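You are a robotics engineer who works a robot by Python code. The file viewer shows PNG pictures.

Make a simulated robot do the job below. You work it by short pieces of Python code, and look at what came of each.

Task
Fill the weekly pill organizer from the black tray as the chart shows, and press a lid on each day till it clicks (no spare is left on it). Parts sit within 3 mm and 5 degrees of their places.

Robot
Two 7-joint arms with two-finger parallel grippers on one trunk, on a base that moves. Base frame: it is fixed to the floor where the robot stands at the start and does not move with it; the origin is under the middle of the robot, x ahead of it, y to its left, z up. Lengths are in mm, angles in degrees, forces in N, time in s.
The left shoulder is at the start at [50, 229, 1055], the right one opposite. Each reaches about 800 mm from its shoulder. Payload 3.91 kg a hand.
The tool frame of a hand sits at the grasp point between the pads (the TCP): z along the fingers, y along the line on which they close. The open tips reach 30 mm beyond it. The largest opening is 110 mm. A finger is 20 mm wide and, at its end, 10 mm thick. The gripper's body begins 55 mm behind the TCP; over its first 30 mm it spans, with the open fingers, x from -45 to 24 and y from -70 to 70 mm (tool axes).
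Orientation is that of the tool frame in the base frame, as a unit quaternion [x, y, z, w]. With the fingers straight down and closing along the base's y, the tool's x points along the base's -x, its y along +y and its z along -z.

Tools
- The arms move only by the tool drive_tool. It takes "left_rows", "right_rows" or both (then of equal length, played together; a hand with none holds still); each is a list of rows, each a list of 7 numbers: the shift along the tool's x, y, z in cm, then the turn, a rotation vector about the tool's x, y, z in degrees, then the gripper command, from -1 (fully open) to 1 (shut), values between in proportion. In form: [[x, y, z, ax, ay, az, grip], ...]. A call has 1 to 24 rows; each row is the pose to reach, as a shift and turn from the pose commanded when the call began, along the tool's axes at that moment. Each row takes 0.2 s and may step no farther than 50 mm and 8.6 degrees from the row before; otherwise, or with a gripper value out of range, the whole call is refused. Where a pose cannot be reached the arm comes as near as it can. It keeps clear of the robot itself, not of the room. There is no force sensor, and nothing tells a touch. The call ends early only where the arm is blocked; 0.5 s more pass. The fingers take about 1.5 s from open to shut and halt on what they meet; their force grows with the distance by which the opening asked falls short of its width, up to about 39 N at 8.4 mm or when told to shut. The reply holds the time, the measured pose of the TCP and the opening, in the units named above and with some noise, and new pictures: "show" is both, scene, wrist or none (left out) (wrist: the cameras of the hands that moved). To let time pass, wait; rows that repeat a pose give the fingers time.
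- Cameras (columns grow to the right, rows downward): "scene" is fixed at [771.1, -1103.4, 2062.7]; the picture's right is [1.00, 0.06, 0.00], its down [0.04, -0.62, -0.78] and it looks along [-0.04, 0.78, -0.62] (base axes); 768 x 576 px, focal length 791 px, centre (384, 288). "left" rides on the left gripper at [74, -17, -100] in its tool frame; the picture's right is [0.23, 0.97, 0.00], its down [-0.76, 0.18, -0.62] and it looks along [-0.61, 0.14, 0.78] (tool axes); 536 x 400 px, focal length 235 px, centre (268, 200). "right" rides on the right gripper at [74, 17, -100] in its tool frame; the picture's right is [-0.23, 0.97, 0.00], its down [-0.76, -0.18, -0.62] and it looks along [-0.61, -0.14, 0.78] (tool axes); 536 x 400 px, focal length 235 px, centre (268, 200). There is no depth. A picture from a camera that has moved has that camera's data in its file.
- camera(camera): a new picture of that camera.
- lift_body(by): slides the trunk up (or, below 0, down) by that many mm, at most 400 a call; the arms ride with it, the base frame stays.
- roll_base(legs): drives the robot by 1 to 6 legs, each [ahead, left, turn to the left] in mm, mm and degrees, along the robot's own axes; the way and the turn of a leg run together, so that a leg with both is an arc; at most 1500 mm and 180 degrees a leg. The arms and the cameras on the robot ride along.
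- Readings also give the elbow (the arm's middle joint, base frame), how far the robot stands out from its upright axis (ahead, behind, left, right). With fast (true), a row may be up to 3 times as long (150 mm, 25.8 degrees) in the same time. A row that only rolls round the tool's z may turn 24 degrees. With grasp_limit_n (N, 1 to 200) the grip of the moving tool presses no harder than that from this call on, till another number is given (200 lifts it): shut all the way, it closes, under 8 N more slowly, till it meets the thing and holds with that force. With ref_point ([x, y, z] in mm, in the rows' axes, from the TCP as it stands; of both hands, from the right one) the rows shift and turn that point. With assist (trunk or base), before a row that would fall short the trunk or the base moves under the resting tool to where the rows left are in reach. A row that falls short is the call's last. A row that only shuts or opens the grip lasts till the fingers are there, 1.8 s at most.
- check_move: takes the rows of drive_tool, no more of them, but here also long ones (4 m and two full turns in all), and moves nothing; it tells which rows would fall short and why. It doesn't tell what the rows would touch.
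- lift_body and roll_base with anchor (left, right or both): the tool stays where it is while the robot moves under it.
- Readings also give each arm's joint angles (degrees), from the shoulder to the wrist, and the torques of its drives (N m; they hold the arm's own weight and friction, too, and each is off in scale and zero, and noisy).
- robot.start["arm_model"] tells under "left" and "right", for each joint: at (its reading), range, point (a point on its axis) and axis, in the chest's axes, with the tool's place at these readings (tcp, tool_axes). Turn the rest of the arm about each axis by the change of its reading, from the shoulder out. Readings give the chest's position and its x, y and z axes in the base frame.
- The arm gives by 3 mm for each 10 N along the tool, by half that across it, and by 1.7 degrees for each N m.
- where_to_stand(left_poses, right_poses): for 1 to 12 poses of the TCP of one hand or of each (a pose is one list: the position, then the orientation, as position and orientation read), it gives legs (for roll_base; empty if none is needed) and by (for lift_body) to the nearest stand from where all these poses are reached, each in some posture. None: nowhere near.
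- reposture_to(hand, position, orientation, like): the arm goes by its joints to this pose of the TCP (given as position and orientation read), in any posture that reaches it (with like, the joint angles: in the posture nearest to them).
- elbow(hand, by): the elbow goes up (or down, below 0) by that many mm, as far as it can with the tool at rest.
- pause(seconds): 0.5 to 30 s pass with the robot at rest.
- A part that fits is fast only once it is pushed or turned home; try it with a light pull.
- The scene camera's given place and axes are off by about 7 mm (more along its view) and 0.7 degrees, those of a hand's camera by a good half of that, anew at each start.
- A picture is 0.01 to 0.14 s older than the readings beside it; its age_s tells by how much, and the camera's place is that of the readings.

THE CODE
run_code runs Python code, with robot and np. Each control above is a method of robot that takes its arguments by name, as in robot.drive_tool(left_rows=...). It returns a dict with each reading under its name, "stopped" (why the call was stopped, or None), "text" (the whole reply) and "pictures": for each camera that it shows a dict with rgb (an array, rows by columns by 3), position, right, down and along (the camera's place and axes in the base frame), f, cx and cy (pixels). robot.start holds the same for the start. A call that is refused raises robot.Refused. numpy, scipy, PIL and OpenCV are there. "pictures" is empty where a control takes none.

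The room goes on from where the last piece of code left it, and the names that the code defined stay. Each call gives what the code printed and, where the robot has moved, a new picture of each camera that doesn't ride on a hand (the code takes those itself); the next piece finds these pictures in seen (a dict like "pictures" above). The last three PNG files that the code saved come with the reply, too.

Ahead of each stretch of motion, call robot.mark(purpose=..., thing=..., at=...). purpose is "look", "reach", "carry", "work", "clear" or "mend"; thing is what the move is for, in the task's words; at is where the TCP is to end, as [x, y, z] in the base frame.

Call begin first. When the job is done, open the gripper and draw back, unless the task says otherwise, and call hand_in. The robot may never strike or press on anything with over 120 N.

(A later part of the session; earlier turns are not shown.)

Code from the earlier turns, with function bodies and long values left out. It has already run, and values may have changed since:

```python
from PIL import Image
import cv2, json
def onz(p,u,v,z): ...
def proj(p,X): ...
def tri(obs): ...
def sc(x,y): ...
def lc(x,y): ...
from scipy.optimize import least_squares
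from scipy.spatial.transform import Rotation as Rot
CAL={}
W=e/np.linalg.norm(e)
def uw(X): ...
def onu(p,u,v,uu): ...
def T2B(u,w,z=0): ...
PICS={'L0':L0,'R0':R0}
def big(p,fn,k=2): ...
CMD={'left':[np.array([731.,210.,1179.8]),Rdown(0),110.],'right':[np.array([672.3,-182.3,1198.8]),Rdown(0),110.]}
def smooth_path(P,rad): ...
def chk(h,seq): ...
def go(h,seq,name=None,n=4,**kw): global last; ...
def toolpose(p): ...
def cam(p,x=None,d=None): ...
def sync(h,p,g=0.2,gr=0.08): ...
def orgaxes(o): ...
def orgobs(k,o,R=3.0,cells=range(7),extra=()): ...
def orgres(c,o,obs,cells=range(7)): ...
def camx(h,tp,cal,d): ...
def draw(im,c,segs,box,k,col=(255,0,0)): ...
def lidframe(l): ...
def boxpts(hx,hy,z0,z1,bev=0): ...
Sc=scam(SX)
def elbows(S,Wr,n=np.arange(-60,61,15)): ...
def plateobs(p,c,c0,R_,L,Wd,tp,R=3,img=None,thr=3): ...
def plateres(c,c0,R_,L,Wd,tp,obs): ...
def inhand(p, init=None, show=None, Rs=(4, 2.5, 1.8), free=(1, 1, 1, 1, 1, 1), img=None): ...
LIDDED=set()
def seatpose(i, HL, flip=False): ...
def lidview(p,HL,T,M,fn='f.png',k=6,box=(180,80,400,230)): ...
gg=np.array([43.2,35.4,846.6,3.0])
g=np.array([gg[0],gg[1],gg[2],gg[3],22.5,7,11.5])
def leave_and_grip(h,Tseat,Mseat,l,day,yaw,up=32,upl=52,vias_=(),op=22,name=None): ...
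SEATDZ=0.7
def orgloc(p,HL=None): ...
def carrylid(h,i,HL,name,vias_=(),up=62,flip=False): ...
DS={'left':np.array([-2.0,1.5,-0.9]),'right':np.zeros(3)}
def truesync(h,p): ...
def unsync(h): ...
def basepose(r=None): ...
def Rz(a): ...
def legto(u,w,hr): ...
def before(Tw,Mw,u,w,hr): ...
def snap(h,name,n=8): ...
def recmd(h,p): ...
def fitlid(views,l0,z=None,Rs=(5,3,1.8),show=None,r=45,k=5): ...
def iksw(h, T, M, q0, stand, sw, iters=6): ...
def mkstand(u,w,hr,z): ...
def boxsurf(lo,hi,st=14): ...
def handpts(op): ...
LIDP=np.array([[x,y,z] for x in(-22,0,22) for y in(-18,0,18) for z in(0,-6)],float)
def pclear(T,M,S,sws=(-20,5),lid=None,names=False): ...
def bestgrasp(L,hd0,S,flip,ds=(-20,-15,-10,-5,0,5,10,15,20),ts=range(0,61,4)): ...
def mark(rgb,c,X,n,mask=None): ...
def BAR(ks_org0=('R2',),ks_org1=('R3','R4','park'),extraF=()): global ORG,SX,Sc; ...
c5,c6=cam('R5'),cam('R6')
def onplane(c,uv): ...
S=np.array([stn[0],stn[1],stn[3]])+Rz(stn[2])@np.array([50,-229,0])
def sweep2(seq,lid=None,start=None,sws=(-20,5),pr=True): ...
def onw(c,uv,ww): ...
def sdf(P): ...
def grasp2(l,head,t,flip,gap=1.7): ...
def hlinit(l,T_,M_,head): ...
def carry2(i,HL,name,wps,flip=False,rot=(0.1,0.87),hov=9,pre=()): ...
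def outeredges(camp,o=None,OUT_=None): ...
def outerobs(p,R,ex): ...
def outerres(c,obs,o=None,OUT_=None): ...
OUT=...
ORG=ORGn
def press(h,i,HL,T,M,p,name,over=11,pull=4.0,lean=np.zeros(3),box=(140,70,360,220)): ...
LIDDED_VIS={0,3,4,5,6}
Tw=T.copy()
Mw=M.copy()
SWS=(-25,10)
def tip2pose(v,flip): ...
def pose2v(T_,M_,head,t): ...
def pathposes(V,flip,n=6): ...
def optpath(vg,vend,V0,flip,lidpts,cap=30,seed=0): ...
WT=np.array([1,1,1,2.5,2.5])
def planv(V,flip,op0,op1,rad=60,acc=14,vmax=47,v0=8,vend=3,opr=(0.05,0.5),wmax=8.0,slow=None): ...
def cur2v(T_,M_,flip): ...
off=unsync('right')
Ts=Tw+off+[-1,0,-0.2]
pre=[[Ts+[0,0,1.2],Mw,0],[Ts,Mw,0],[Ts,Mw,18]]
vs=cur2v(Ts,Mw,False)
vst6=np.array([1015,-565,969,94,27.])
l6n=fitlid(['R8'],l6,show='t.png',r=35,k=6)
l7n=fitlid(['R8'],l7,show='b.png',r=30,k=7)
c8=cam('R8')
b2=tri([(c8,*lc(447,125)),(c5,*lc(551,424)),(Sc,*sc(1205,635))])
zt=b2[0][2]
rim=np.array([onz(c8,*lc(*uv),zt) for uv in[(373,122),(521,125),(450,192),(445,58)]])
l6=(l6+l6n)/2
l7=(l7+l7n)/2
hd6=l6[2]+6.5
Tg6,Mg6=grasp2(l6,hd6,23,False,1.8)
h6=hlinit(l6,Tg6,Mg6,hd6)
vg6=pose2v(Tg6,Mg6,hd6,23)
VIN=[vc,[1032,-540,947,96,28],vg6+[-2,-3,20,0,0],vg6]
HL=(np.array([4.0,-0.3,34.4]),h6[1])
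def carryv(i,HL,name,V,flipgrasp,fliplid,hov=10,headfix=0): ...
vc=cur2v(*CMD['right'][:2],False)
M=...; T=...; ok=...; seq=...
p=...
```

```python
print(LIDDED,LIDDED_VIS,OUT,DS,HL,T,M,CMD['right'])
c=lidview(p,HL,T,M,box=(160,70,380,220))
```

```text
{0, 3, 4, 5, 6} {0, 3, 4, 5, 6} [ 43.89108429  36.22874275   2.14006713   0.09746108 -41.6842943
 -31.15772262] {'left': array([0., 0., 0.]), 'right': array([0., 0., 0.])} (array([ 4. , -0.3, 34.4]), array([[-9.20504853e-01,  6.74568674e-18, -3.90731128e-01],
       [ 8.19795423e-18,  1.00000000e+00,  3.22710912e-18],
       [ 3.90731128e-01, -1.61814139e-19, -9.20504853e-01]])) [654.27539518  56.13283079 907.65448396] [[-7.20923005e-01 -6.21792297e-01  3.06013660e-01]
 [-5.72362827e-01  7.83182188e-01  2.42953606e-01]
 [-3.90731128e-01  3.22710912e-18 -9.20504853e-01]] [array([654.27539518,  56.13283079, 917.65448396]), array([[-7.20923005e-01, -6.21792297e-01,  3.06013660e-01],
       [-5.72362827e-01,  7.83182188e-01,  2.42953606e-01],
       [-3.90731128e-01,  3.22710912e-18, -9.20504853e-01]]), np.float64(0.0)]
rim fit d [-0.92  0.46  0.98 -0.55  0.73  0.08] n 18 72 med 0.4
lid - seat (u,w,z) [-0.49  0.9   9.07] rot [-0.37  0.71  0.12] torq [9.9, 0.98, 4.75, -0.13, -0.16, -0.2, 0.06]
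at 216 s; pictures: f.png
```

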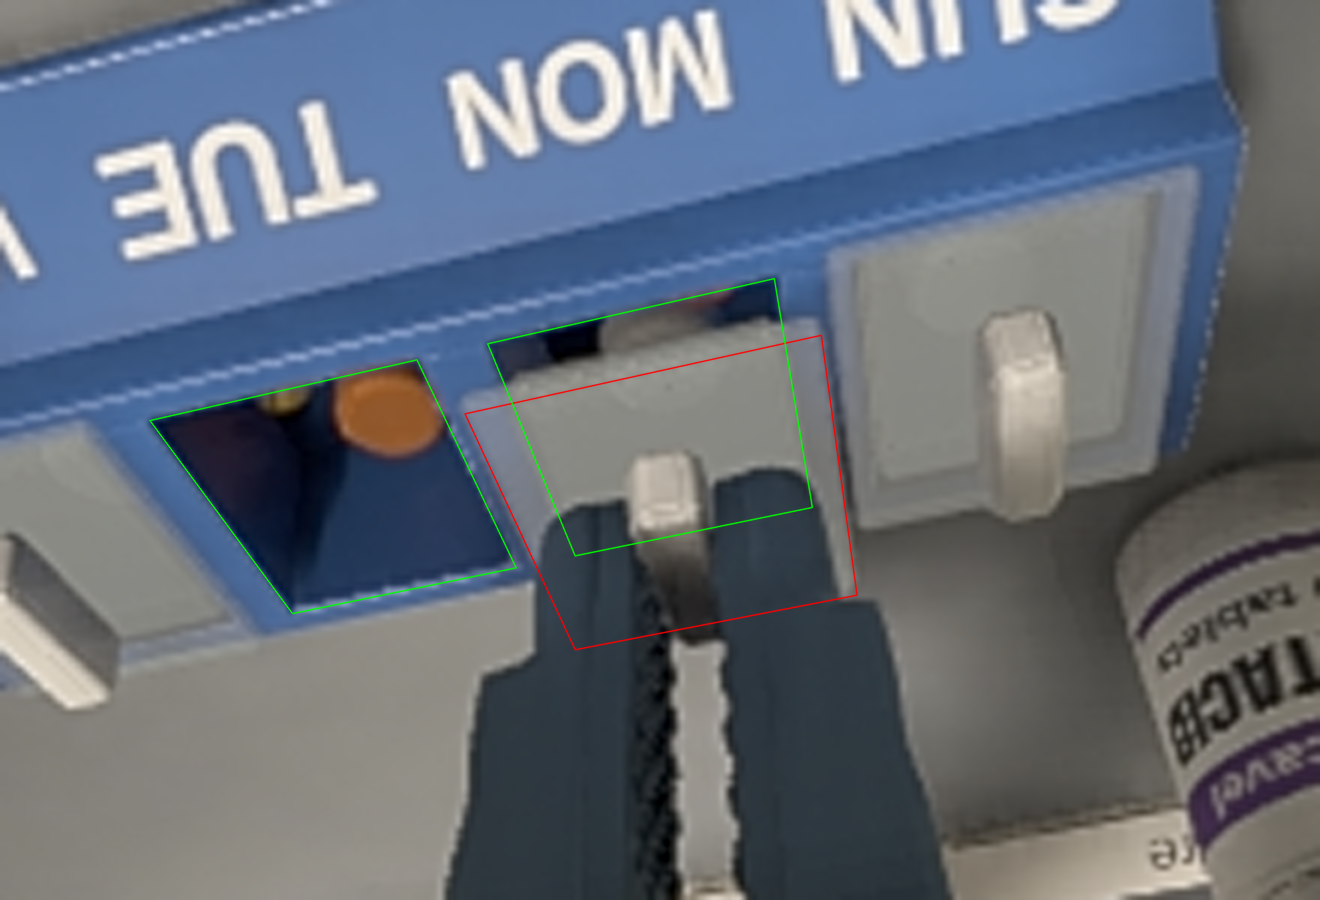

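```python
p=snap('right','lid6d',16)
def orgloc2(p,HL,rs=0.12,useouter=False):
    h=p['h']; tp=toolpose(p); d=np.zeros(6); ex=[boxpts(25,21,-7,1)@HL[1].T+HL[0]]
    cells=[i for i in range(7) if i not in LIDDED]
    for R in(4,2.5,1.8):
        p['d']=d; o=orgobs(p,ORG,R,cells,ex); o2=outerobs(p,R,ex) if useouter else []
        def f(d):
            c=camx(h,tp,CAL[h],d); return np.r_[orgres(c,ORG,o,cells)/0.3,outerres(c,o2)/1.0 if o2 else [],d/[2.5,2.5,1.0,rs,rs,0.5]]
        r=least_squares(f,d,loss='soft_l1'); d=r.x
    p['d']=d; c=cam(p); l=c['T']+c['Rt']@HL[0]-(T+M@HL[0]); eu,ew=orgaxes(ORG)
    print('d',d.round(2),'n',len(o),np.bincount([q[0] for q in o]),len(o2),'med',np.median(np.abs(r.fun)).round(2),'lid-seat',np.round([l@eu,l@ew,l[2]],2))
    return c
orgloc2(p,HL); orgloc2(p,HL,useouter=True); orgloc(p,HL)
h2=inhand(p,init=HL,show='g.png')
print(gg,g,toolpose(p)[0]-CMD['right'][0])
```

```text
d [-1.81  0.23  1.33  0.02 -0.02 -0.02] n 17 [0 0 0 0 6 5 0 6] 0 med 0.19 lid-seat [-0.78  1.25  9.58]
d [-1.87  0.15  1.36 -0.05  0.04  0.04] n 17 [0 0 0 0 6 5 0 6] 71 med 0.41 lid-seat [-0.93  1.23  9.59]
rim fit d [-0.93  0.46  0.94 -0.54  0.7   0.07] n 18 72 med 0.44
in hand [ 4.4   0.28 34.39] [0.9 0.2 2.7] n [4 0 0 4] med 0.32
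[ 43.2  35.4 846.6   3. ] [ 43.2  35.4 846.6   3.   22.5   7.   11.5] [ 0.40180275  0.14360987 -1.77835276]
at 216 s; pictures: g.png
```

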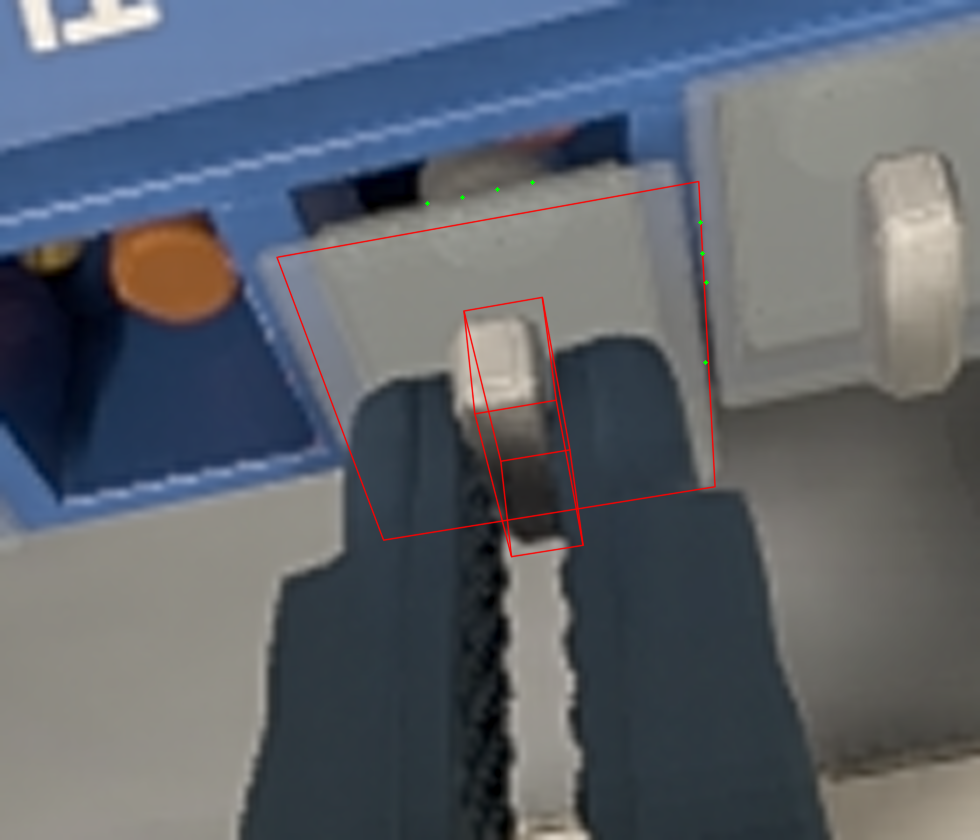

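```python
orgloc2(p,HL)
q=press('right',1,HL,T,M,p,'lid6g',over=12,box=(160,70,380,220))
```

```text
d [-1.81  0.23  1.33  0.02 -0.02 -0.02] n 17 [0 0 0 0 6 5 0 6] 0 med 0.19 lid-seat [-0.78  1.25  9.58]
lid6g t 218.3 stop None cmd [654.3  56.1 911.7] read-cmd [ 1.8 -0.6 -0.3] cam-cmd [ 0.4 -0.7  0.7] fk-cmd [ 1.6 -0.9 -1. ] rot [-0.01  0.14  0.07] [-0.07  0.18  0.03] open 6.8 elb [ 714. -550. 1097.] [  84.   60.  -88.  119.   73. -108.  145.] chest z 1111.1
  !! ["right joints allow a turn about the tool's z of: [30.0, -320.0]"]
rim fit d [-1.27  1.84 -4.55 -1.17  0.14 -0.02] n 16 71 med 0.42
lid - seat (u,w,z) [ 0.11  0.15 -0.28] rot [-1.24  0.29  0.08] torq [11.16, 0.83, 5.36, -0.29, -0.06, -0.44, -0.01]
free fit: lid-seat [ 0.25  0.12 -0.47] organizer tilt about u,w,z [ 0.87 -1.17  0.05] hand z by reading - seat 4.4 med 0.31
force on the thing (u,w,z) [-0.3 -0.4  3.3] moment [-0.13 -0.03  0.01]
at 218 s; pictures: scene, f.png
```

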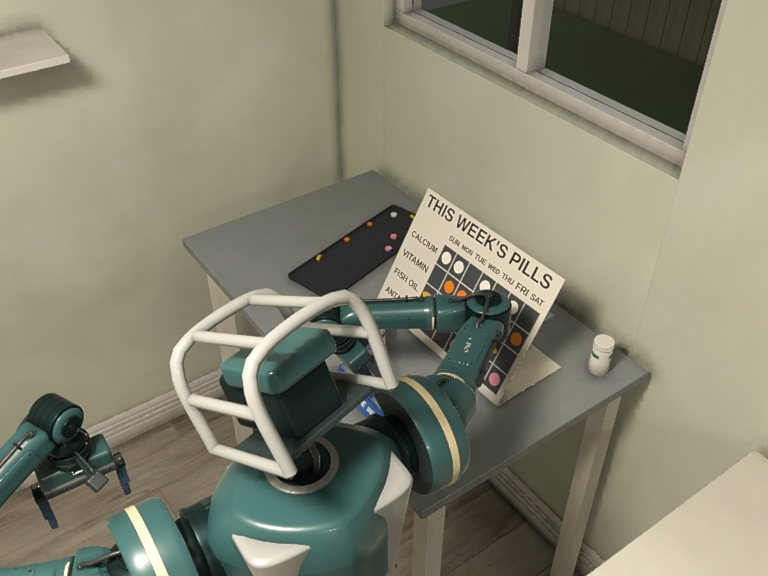

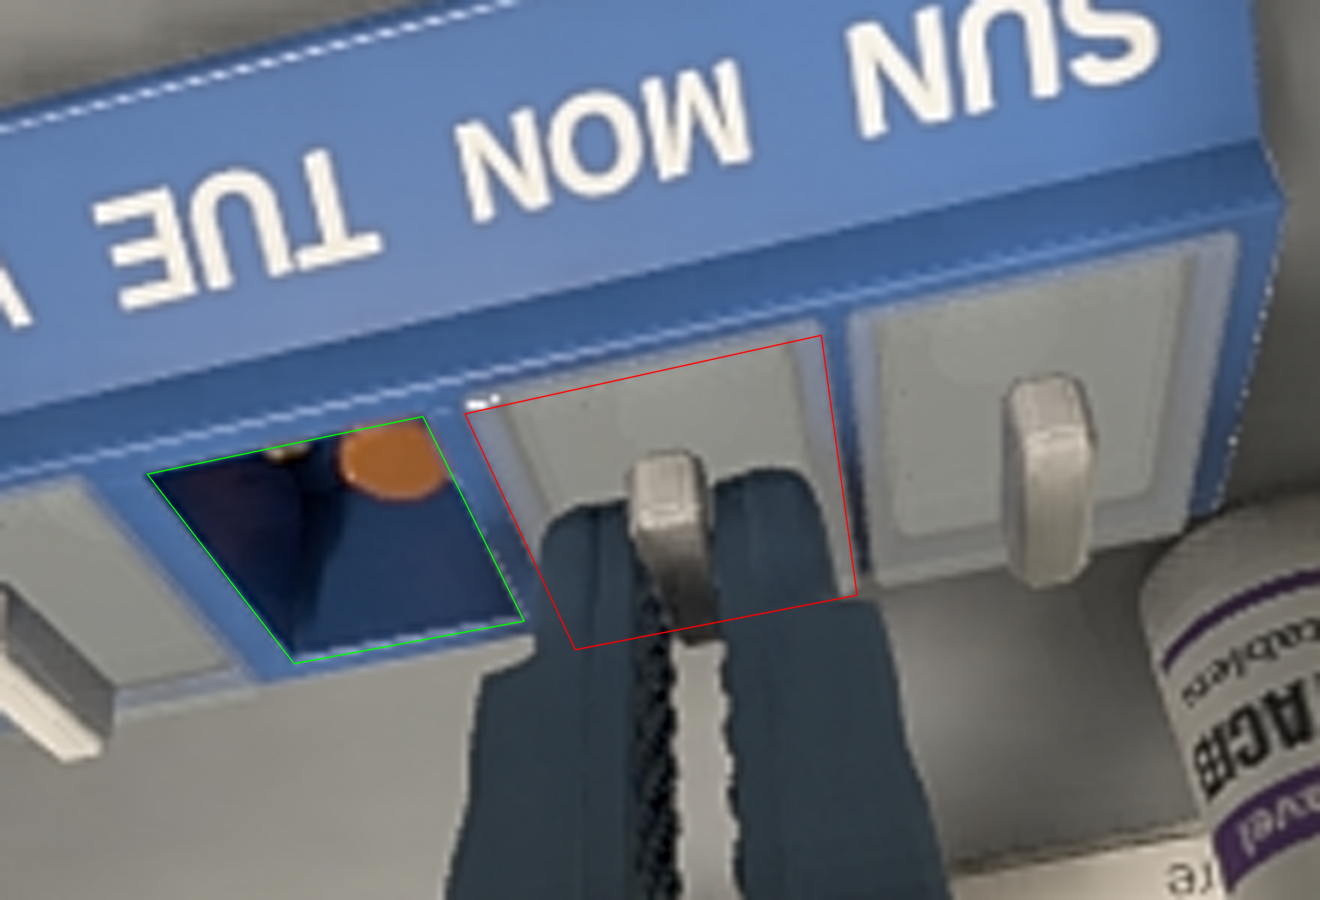

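```python
LIDDED_VIS.add(1)
print(l7,S,SWS,WT)
print([k for k in PICS][-25:])
```

```text
[1063.48218871  322.79646412  125.6       ] [ 791.53310219 -275.93575008 1106.9       ] (-25, 10) [1.  1.  1.  2.5 2.5]
['lid3g', 'lid2b', 'lid2c', 'lid2g', 'toLid1', 'L9', 'R3', 'lid1b', 'lid1c', 'lid1g', 'lid1h', 'park', 'R4', 'L10', 'R5', 'R6', 'R7', 'lid5b', 'lid5c', 'lid5g', 'R8', 'lid6b', 'lid6c', 'lid6d', 'lid6g']
at 218 s; pictures: none, as the robot has not moved
```

```python
ts=[]
for k in ['R6','R7','R8','lid6b']:
    c=cam(k); X=np.r_[l7[:2],gg[2]]; uv=proj(c,X); im=PICS[k]['rgb'].copy(); print(k,uv.round(0),uw(c['position']))
    cv2.circle(im,tuple(uv.astype(int)),18,(255,0,0),1); ts.append(im)
Image.fromarray(np.vstack([np.hstack(ts[:2]),np.hstack(ts[2:])])).save('a.png')
for hd in (105,110,115,120,125.6):
    for t in (30,35,40,44,48,52):
        T_,M_=grasp2(l7,hd,t,True,1.5); print(hd,t,pclear(T_,M_,S,SWS,None,True))
```

```text
R6 [361. 237.] [ 674. -676. 1205.]
R7 [442. 194.] [ 807. -686. 1038.]
R8 [335. 131.] [ 929. -665. 1054.]
lid6b [349. 189.] [ 948. -587.  948.]
105 30 ({'chart': (-13, 'fore'), 'b2': (74, 'box'), 'b1': (329, 'body'), 'wall': (29, 'body')}, 584)
105 35 ({'chart': (0, 'fore'), 'b2': (61, 'box'), 'b1': (329, 'body'), 'wall': (32, 'body')}, 574)
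105 40 ({'chart': (11, 'fore'), 'b2': (49, 'box'), 'b1': (329, 'body'), 'wall': (34, 'body')}, 566)
105 44 ({'chart': (20, 'fore'), 'b2': (40, 'box'), 'b1': (329, 'body'), 'wall': (36, 'body')}, 561)
105 48 ({'chart': (28, 'body'), 'b2': (33, 'box'), 'b1': (329, 'body'), 'wall': (38, 'body')}, 556)
105 52 ({'chart': (25, 'body'), 'b2': (29, 'box'), 'b1': (329, 'body'), 'wall': (40, 'body')}, 552)
110 30 ({'chart': (-11, 'fore'), 'b2': (75, 'box'), 'b1': (331, 'body'), 'wall': (26, 'body')}, 591)
110 35 ({'chart': (3, 'fore'), 'b2': (62, 'box'), 'b1': (332, 'body'), 'wall': (28, 'body')}, 582)
110 40 ({'chart': (15, 'fore'), 'b2': (50, 'box'), 'b1': (332, 'body'), 'wall': (30, 'body')}, 575)
110 44 ({'chart': (25, 'fore'), 'b2': (41, 'box'), 'b1': (332, 'body'), 'wall': (32, 'body')}, 570)
110 48 ({'chart': (34, 'fore'), 'b2': (33, 'box'), 'b1': (333, 'body'), 'wall': (33, 'body')}, 567)
110 52 ({'chart': (32, 'body'), 'b2': (24, 'wj'), 'b1': (333, 'body'), 'wall': (35, 'body')}, 564)
115 30 ({'chart': (-11, 'fore'), 'b2': (77, 'box'), 'b1': (333, 'body'), 'wall': (23, 'body')}, 598)
115 35 ({'chart': (3, 'fore'), 'b2': (64, 'box'), 'b1': (334, 'body'), 'wall': (25, 'body')}, 591)
115 40 ({'chart': (17, 'fore'), 'b2': (52, 'box'), 'b1': (335, 'body'), 'wall': (26, 'body')}, 585)
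115 44 ({'chart': (28, 'fore'), 'b2': (43, 'box'), 'b1': (336, 'body'), 'wall': (27, 'body')}, 581)
115 48 ({'chart': (37, 'fore'), 'b2': (35, 'wj'), 'b1': (337, 'body'), 'wall': (29, 'body')}, 578)
115 52 ({'chart': (39, 'body'), 'b2': (22, 'wj'), 'b1': (338, 'body'), 'wall': (30, 'body')}, 576)
120 30 ({'chart': (-6, 'fore'), 'b2': (78, 'box'), 'b1': (336, 'body'), 'wall': (21, 'body')}, 606)
120 35 ({'chart': (4, 'fore'), 'b2': (65, 'box'), 'b1': (337, 'body'), 'wall': (22, 'body')}, 600)
120 40 ({'chart': (16, 'fore'), 'b2': (52, 'box'), 'b1': (339, 'body'), 'wall': (23, 'body')}, 595)
120 44 ({'chart': (27, 'fore'), 'b2': (44, 'box'), 'b1': (340, 'body'), 'wall': (24, 'body')}, 592)
120 48 ({'chart': (37, 'fore'), 'b2': (34, 'wj'), 'b1': (342, 'body'), 'wall': (24, 'body')}, 590)
120 52 ({'chart': (45, 'body'), 'b2': (21, 'wj'), 'b1': (343, 'body'), 'wall': (25, 'body')}, 589)
125.6 30 ({'chart': (-1, 'fore'), 'b2': (77, 'box'), 'b1': (339, 'body'), 'wall': (19, 'body')}, 615)
125.6 35 ({'chart': (10, 'fore'), 'b2': (64, 'box'), 'b1': (341, 'body'), 'wall': (19, 'body')}, 611)
125.6 40 ({'chart': (21, 'fore'), 'b2': (51, 'box'), 'b1': (343, 'body'), 'wall': (19, 'body')}, 607)
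125.6 44 ({'chart': (30, 'fore'), 'b2': (42, 'box'), 'b1': (345, 'body'), 'wall': (20, 'body')}, 605)
125.6 48 ({'chart': (38, 'fore'), 'b2': (35, 'box'), 'b1': (347, 'body'), 'wall': (20, 'body')}, 604)
125.6 52 ({'chart': (46, 'fore'), 'b2': (22, 'wj'), 'b1': (349, 'body'), 'wall': (20, 'body')}, 604)
at 218 s; pictures: a.png
```

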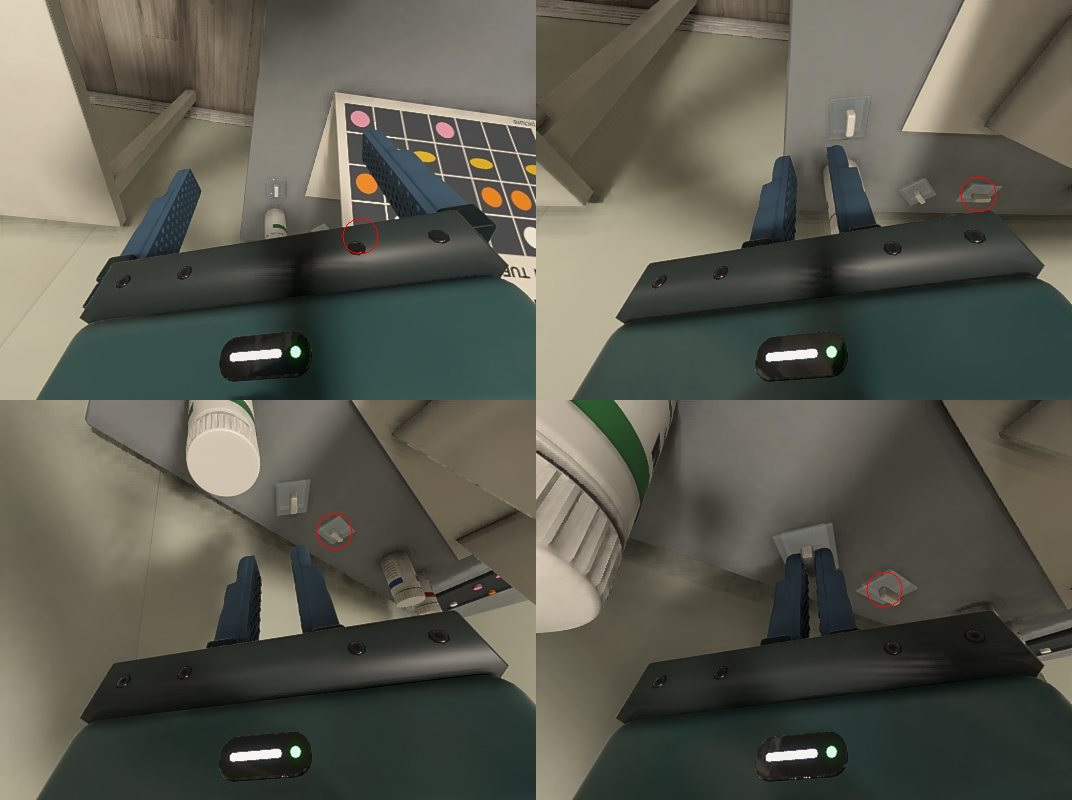

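```python
for vs in (['R7'],['R8'],['lid6b'],['R8','lid6b'],['R7','R8','lid6b']):
    print(vs); l_=fitlid(vs,l7,show='b.png' if len(vs)==3 else None)
print(cur2v(T,M,True))
```

```text
['R7']
lid [1063.9  322.3  126.3] [1032. -413.  847.] n [31] med 0.22
['R8']
lid [1063.1  323.3  125. ] [1032. -411.  847.] n [36] med 0.2
['lid6b']
lid [1061.1  325.6  126.3] [1032. -408.  847.] n [33] med 0.22
['R8', 'lid6b']
lid [1062.4  323.9  125.8] [1032. -411.  847.] n [35, 32] med 0.32
['R7', 'R8', 'lid6b']
lid [1063.3  322.8  125.7] [1032. -412.  847.] n [31, 35, 25] med 0.32
[ 557.76749637 -364.81680892  880.03933835 -141.55286408  -23.        ]
at 218 s; pictures: b.png
```

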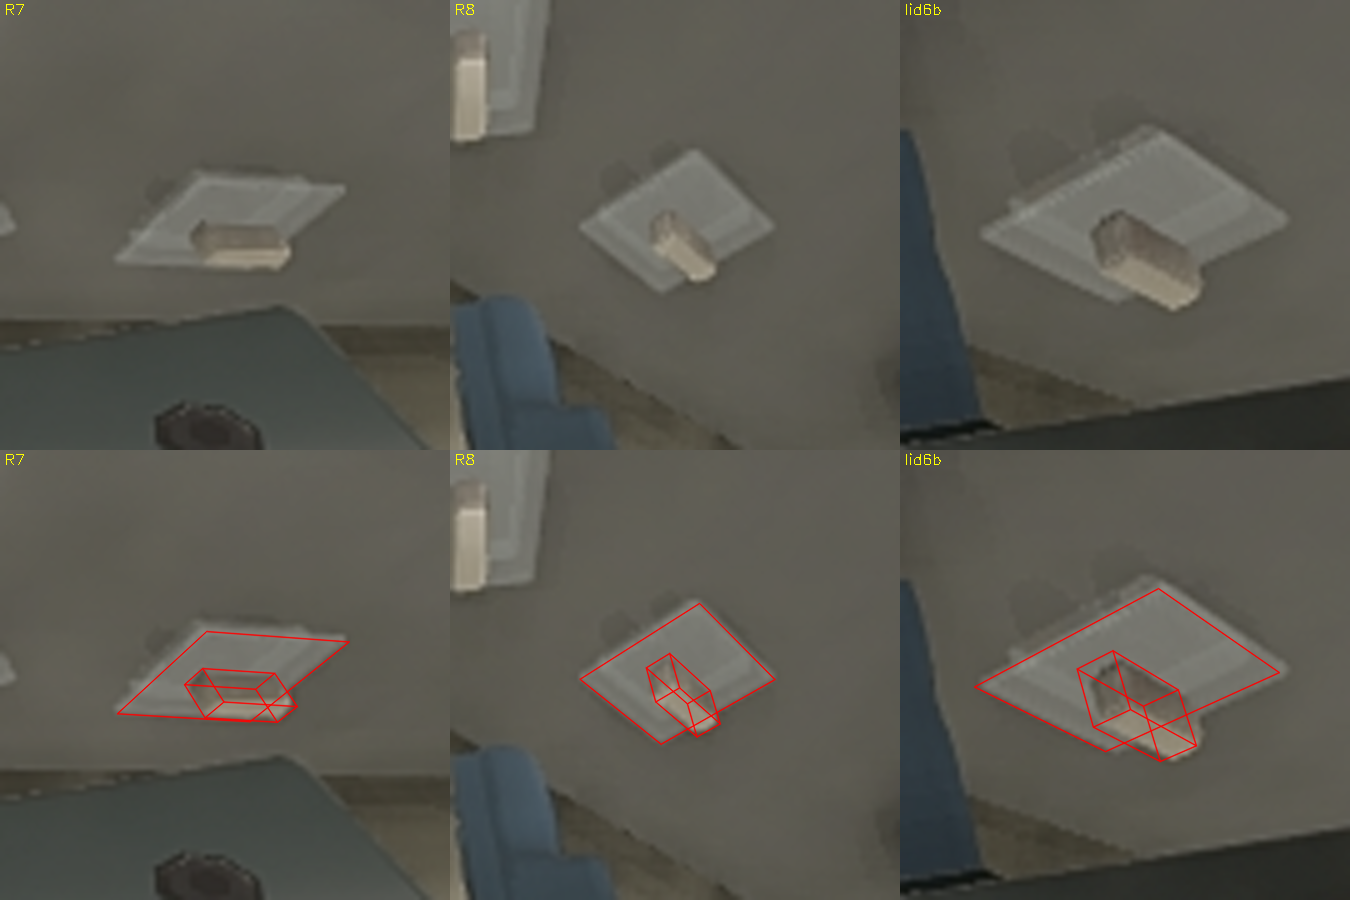

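```python
l7=np.array([1062.5,323.8,125.8])
HD7,TL7=117.,45.
Tg,Mg=grasp2(l7,HD7,TL7,True,1.5); vg=cur2v(Tg,Mg,True); print(vg)
HL7=hlinit(l7,Tg,Mg,HD7); lidpts=LIDP@HL7[1].T+HL7[0]; print(HL7[0])
best=None
import time; t0=time.time()
V7=optpath(vg,np.array([700,-600,960,165,15.]),[[1030,-480,905,117,45],[1000,-590,965,117,42],[900,-680,968,125,38],[790,-660,965,145,28]],True,lidpts,cap=32)
print(time.time()-t0)
```

```text
[1033.4630974  -403.75136461  855.17106781  117.           45.        ]
[-1.10606602e+01 -1.26147258e-13  3.10606602e+01]
[1033. -404.  855.  117.   45.] ({'chart': (29, 'fore'), 'b2': (43, 'box'), 'b1': (337, 'body'), 'wall': (26, 'body')}, 585)
[1033. -408.  871.  117.   45.] ({'chart': (30, 'fore'), 'b2': (46, 'box'), 'b1': (339, 'body'), 'wall': (27, 'body')}, 581)
[ 986. -476.  920.  124.   44.] ({'chart': (46, 'body'), 'b2': (32, 'box'), 'b1': (349, 'lid'), 'wall': (67, 'body')}, 535)
[ 936. -554.  947.  131.   44.] ({'chart': (39, 'cam'), 'b2': (32, 'lid'), 'b1': (354, 'lid'), 'wall': (109, 'body')}, 496)
[ 890. -596.  961.  137.   40.] ({'chart': (38, 'cam'), 'b2': (70, 'lid'), 'b1': (358, 'lid'), 'wall': (144, 'body')}, 467)
[ 798. -617.  964.  147.   29.] ({'chart': (33, 'lid'), 'b2': (153, 'body'), 'b1': (335, 'lid'), 'wall': (226, 'body')}, 388)
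[ 700. -600.  960.  165.   15.] ({'chart': (82, 'lid'), 'b2': (233, 'body'), 'b1': (288, 'tip'), 'wall': (324, 'body')}, 302)
min 26.336539571253297
11.574390649795532
at 218 s; pictures: none, as the robot has not moved
```

```python
DSsave=DS['right'].copy(); CMDsave=[np.copy(x) for x in CMD['right']]
off=unsync('right'); print(off)
Ts=T+off+[0,0,-0.2]
# where was the lid relative to the hand reading: keep the organizer where it hangs now
pre=[[Ts+[0,0,1.2],M,0],[Ts,M,0],[Ts,M,18]]
v0=cur2v(Ts,M,True); v0[3]+=360
vs=np.array([885,-622,965,135,41.])
V=[v0,v0+[-4,0,45,0,0],[620,-430,950,205,-12],[700,-580,962,172,12],[790,-642,966,148,30],vs]
seq=pre+planv(V,True,18,30,rad=50,acc=16,vmax=48,wmax=8.3,vend=6,opr=(0.2,0.7))
print(len(seq)); sweep2(seq,sws=(-25,10)); chk('right',seq[:24])
vp=vg+np.array([-4,-28,30,0,0.])
V2=[vs,[938,-562,952,129,44],[990,-480,922,122,45],vp]
seq2=planv(V2,True,30,30,rad=50,acc=12,vmax=36)
print(len(seq2)); sweep2(seq2,start=seq[-1],sws=(-25,10))
chk('right',seq[3::2]+[seq[-1]]+seq2[1::2]+[[Tg,Mg,30]])
```

```text
[ 1.40647787 -0.37197567  0.44372165]
19
clearance2 {'chart': (51, 'tip', 15), 'b2': (79, 'tip', 18), 'b1': (78, 'tip', 0), 'wall': (153, 'body', 18)} reach 459
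19 rows: every row is in reach
10
clearance2 {'chart': (38, 'body', 3), 'b2': (27, 'box', 6), 'b1': (349, 'body', 7), 'wall': (30, 'body', 9)} reach 570
15 rows: every row is in reach
at 218 s; pictures: scene
```

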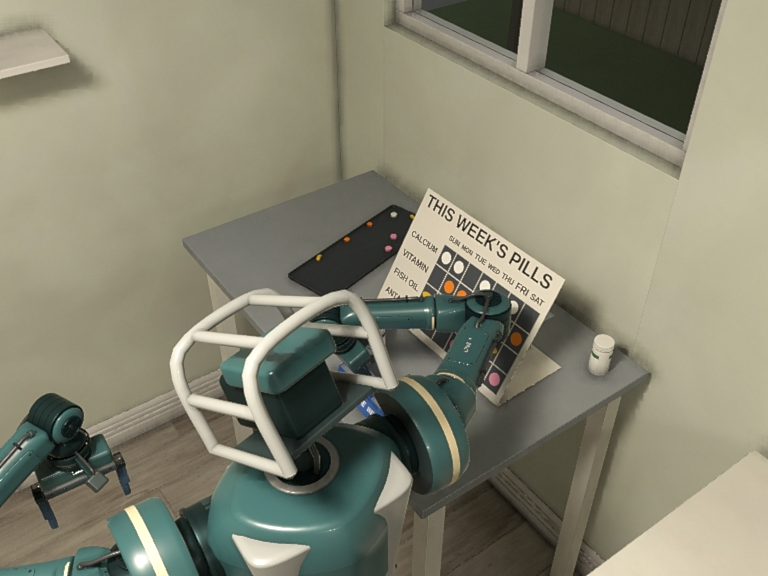

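```python
robot.mark(purpose='reach',thing='the last lid, behind the chart',at=[float(v) for v in Tg])
p=go('right',seq,'R9',n=8); big(p,'a.png')
print(uw(np.array(last['right_elbow'])))
```

```text
R9 t 222.7 stop None cmd [1093.6   53.   987.6] read-cmd [-1.3 -1.2 -2.4] cam-cmd [-1.5 -1.4 -3.8] fk-cmd [-0.5 -2.2 -1.6] rot [-0.04  0.36 -0.13] [-0.1   0.54 -0.29] open 29.9 elb [ 661. -923. 1031.] [111. 138. -84.  91. 108. -87. 126.] chest z 1107.8
  !! ["right joints allow a turn about the tool's z of: [50.0, -300.0]"]
[ 661. -923. 1031.]
at 223 s; pictures: scene, a.png
```

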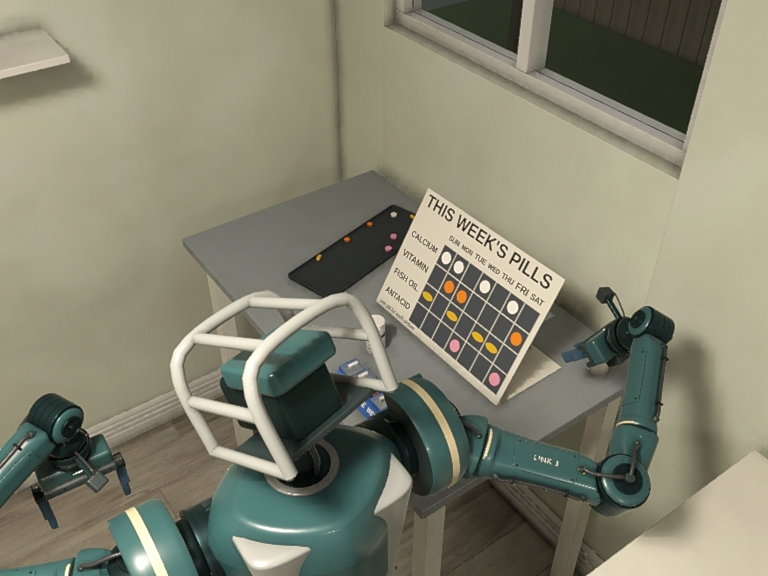

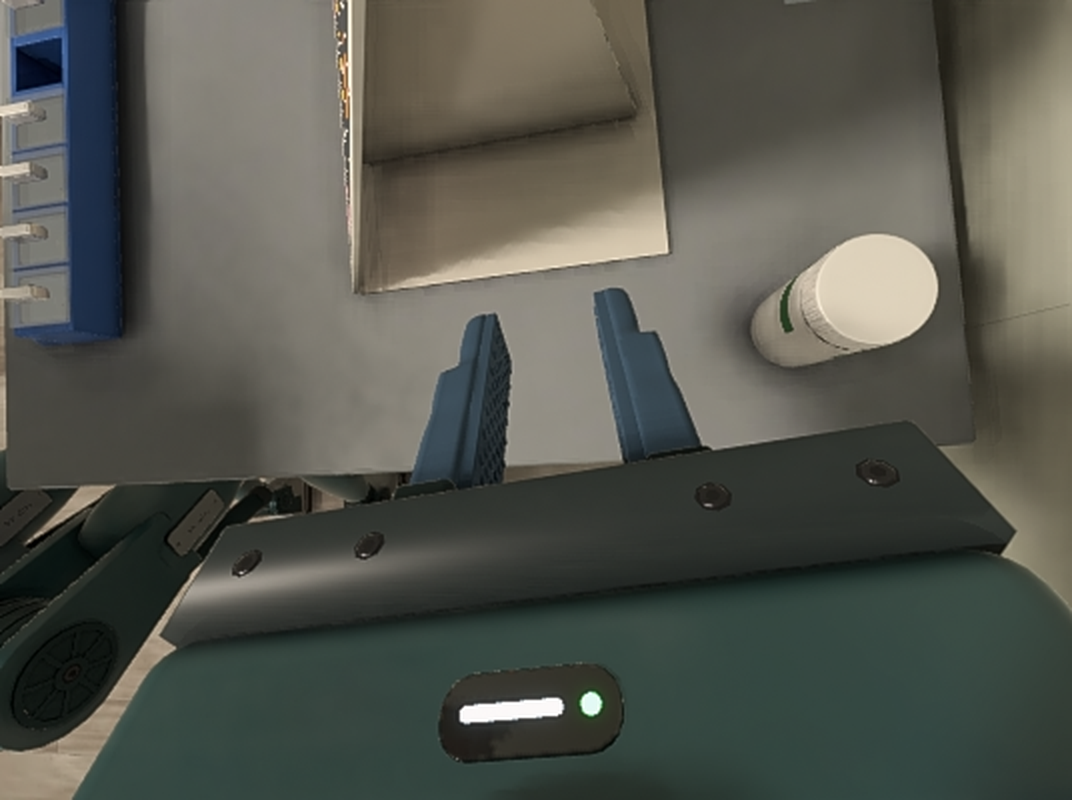

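```python
c=cam(p); im=np.array(Image.open('a.png'))
segs=[(T2B(750,-566,842),T2B(900,-563,1107)),(T2B(929,-484,842),T2B(872,-484,1040)),(T2B(1084,-676,841),T2B(1084,-300,841)),(T2B(468,-676,841),T2B(1084,-676,841))]
segs=[(A+(B-A)*s,A+(B-A)*(s+.1)) for A,B in segs for s in np.arange(0,0.8,.1)]
for z,r in((841,21),(925,21)):
    segs+=[(T2B(1001+r*np.cos(a),-613+r*np.sin(a),z),T2B(1001+r*np.cos(a+.3),-613+r*np.sin(a+.3),z)) for a in np.arange(0,6.3,.3)]
draw(im,c,segs,np.zeros(4),2); Image.fromarray(im).save('b.png')
Tn,Mn=toolpose(p); Wr=Tn-190*Mn[:,2]; E=np.array(last['right_elbow'])
print(min([(np.linalg.norm(e-E).round(1),a) for a,e in elbows(S,Wr,np.arange(-60,61,2))]))
print([(j['range']) for j in robot.start['arm_model']['right']['joints']] if 'joints' in robot.start['arm_model']['right'] else robot.start['arm_model']['right'].keys())
vp=vg+np.array([-4,-22,26,0,0.])
V2=[vs,[938,-560,956,129,44],[990,-478,928,122,45],vp]
seq2=planv(V2,True,30,30,rad=50,acc=12,vmax=36)
print(len(seq2)); sweep2(seq2,sws=(-35,-15,10)); chk('right',seq2+[[Tg,Mg,30]])
```

```text
(np.float64(3.8), np.int64(-26))
dict_keys(['at', 'range', 'point', 'axis', 'slides', 'tcp', 'tool_axes'])
10
clearance2 {'chart': (35, 'body', 3), 'b2': (31, 'box', 6), 'b1': (345, 'body', 9), 'wall': (30, 'body', 9)} reach 572
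11 rows: every row is in reach
at 223 s; pictures: scene, b.png
```

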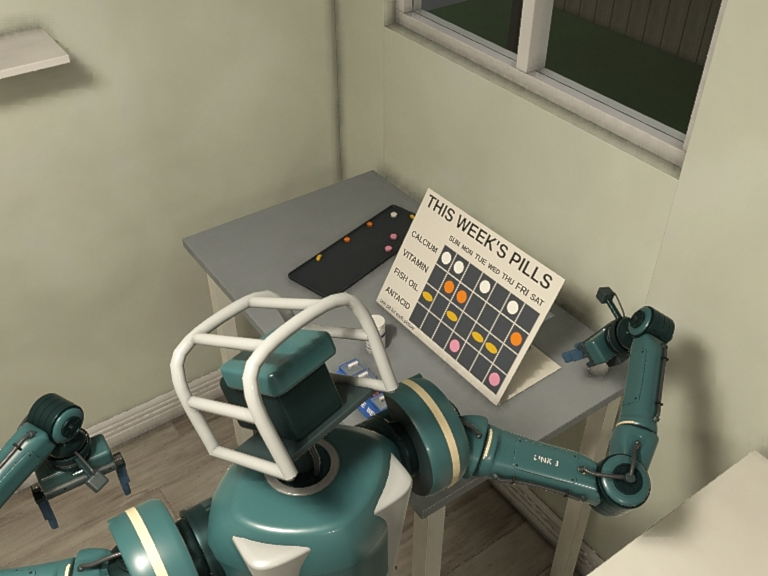

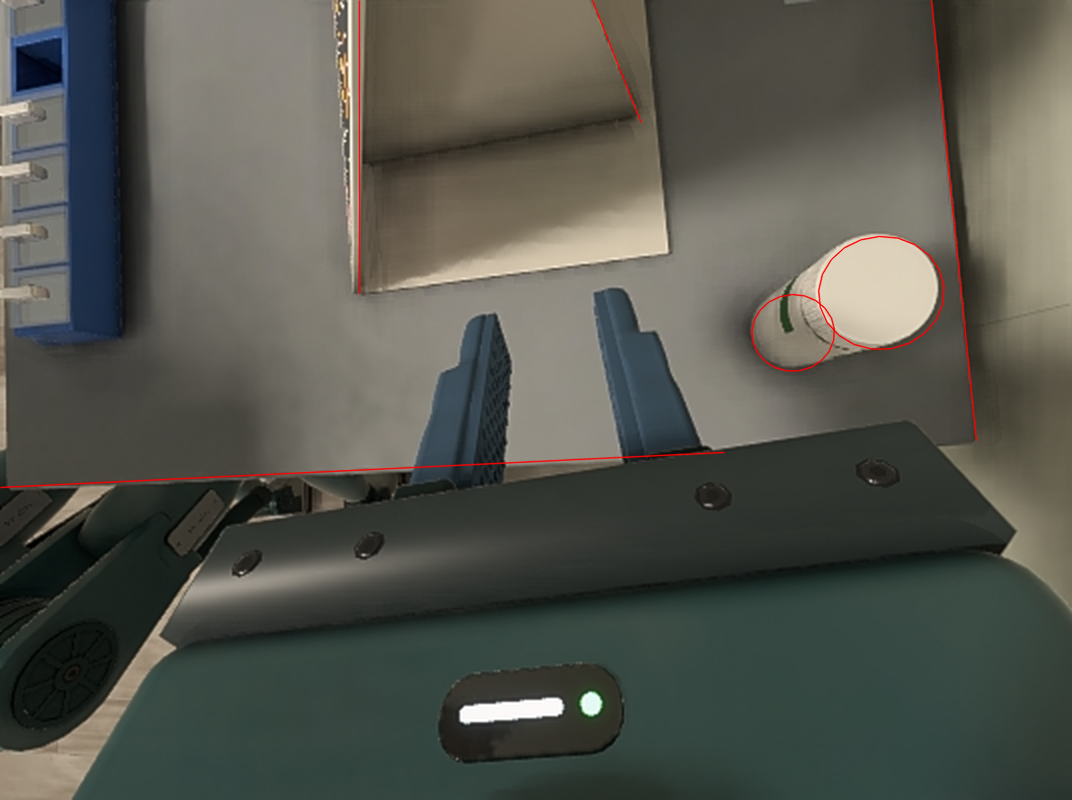

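```python
for s_ in seq2[:-1]: s_[0]=s_[0]+[0,0,2]
p=go('right',seq2,'R10',n=10); big(p,'a.png')
l7n=fitlid(['R10'],l7,show='b.png')
```

```text
R10 t 225.0 stop None cmd [1079.5  291.5  902.4] read-cmd [ 0.9 -2.  -0.1] cam-cmd [-0.6 -2.8 -1.9] fk-cmd [ 1.1 -2.4 -0.2] rot [-0.16  0.4  -0.28] [-0.23  0.43 -0.35] open 29.9 elb [ 751. -750. 1069.] [ 127.  101. -129.   49.  121.  -52.  126.] chest z 1108.0
  !! ["right joints allow a turn about the tool's z of: [50.0, -300.0]"]
lid [1060.6  320.2  125.9] [1028. -412.  847.] n [24] med 0.2
at 225 s; pictures: scene, a.png, b.png
```

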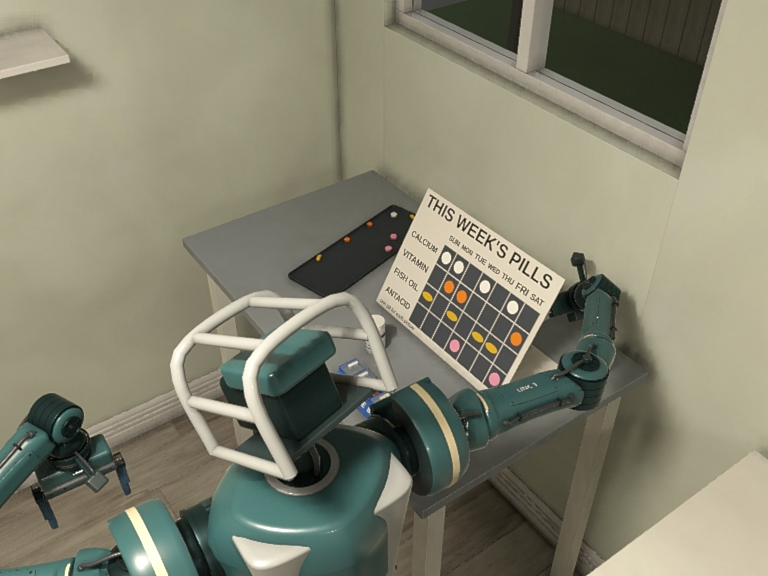

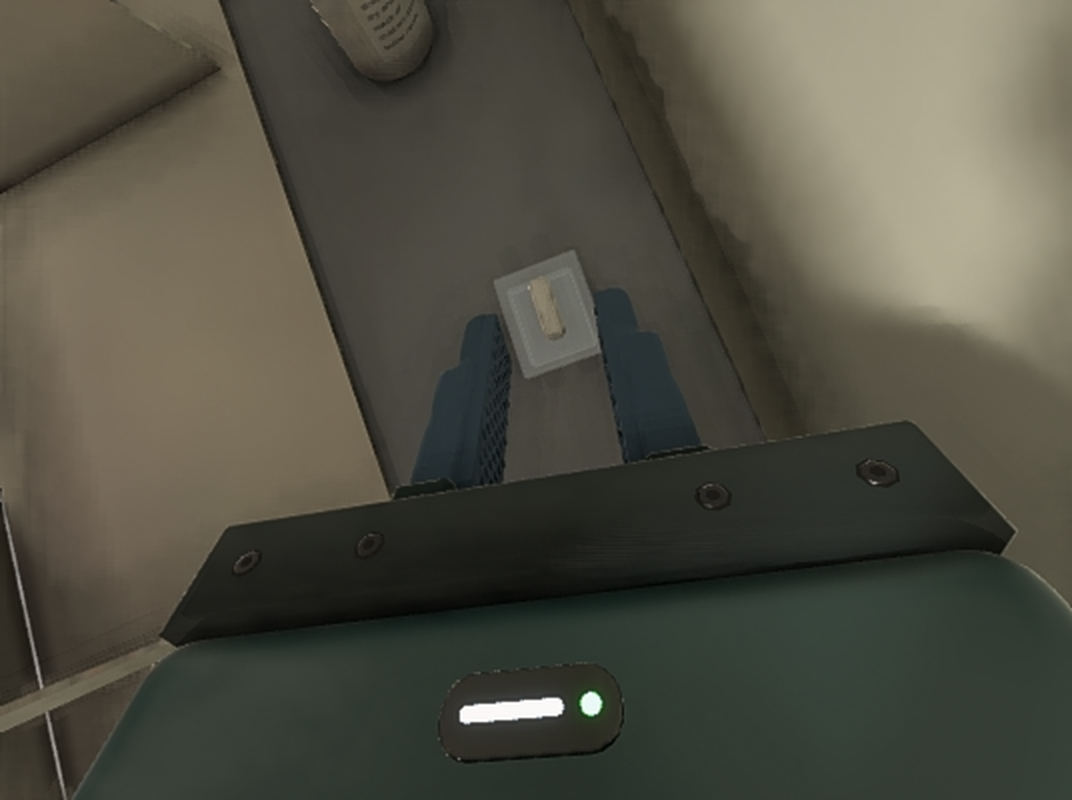

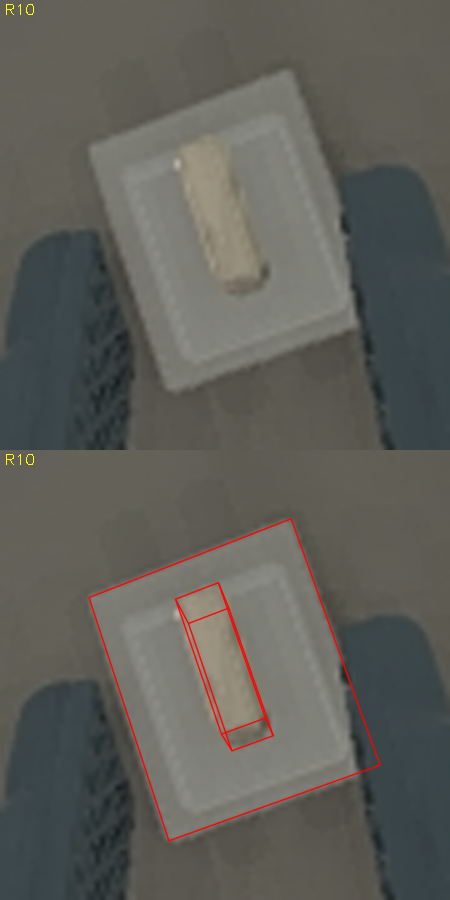

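```python
def fitz(k,l0,z0):
    p_=PICS[k]; c=cam(k); x=np.r_[l0,z0]
    for R in(3,1.8):
        o=plateobs(p_,c,np.r_[x[:2],x[3]],lidframe(x[:3]),gg[0],gg[1],gg[3],R)
        r=least_squares(lambda x:plateres(c,np.r_[x[:2],x[3]],lidframe(x[:3]),gg[0],gg[1],gg[3],o),x,loss='cauchy',f_scale=0.5); x=r.x
    print(k,x.round(2),np.bincount([q[0] for q in o]),np.median(np.abs(r.fun)).round(2)); return x
p=snap('right','R10',16)
x=fitz('R10',l7n,gg[2]); l7n=fitlid(['R10'],l7n)
rs=p['rs']; print(list(rs[0].keys())[:30])
```

```text
R10 [1061.01  320.15  126.25  847.81] [ 8 10  3  2] 0.17
lid [1060.8  320.5  126.7] [1029. -412.  847.] n [23] med 0.2
['stopped', 'text', 'taken']
at 225 s; pictures: none, as the robot has not moved
```

```python
l7=np.array([1060.8,320.3,126.2]); HD7=118.
p.pop('d',None); truesync('right',p); print(DS['right'])
Tg,Mg=grasp2(l7,HD7,TL7,True,1.9); T0,M0,_=CMD['right']
seq=[[T0+(Tg-T0)*np.array([a,a,b]),Mg,o] for a,b,o in[(.35,.25,28),(.75,.58,25),(.96,.86,22),(1,1,20)]]+[[Tg,Mg,0]]
sweep2(seq,sws=(-35,-15,10))
p=go('right',seq,'lid7b',n=12,grasp_limit_n=25); big(p,'a.png')
HLn=hlinit(l7,Tg,Mg,HD7); print(HLn[0]); h2=inhand(p,init=HLn,show='b.png')
```

```text
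[-0.14643888 -2.76160614 -0.95811665]
clearance2 {'chart': (31, 'fore', 2), 'b2': (38, 'box', 0), 'b1': (336, 'body', 2), 'wall': (29, 'body', 2)} reach 583
lid7b t 226.9 stop None cmd [1067.4  307.8  876.8] read-cmd [2.1 1.2 1.2] cam-cmd [ 1.2  1.1 -0.4] fk-cmd [2.7 1.3 0.3] rot [0.17 0.14 0.22] [ 0.08  0.14 -0.01] open 7.1 elb [ 755. -709. 1098.] [ 119.   91. -148.   41.  156.  -46.  111.] chest z 1109.4
  !! ["right joints allow a turn about the tool's z of: [60.0, -280.0]"]
[-1.13435029e+01  6.42088232e-14  3.13435029e+01]
in hand [-11.27   0.    31.34] [-0.  0.  0.] n [0 1 0 0] med 0.0
at 227 s; pictures: scene, a.png, b.png
```

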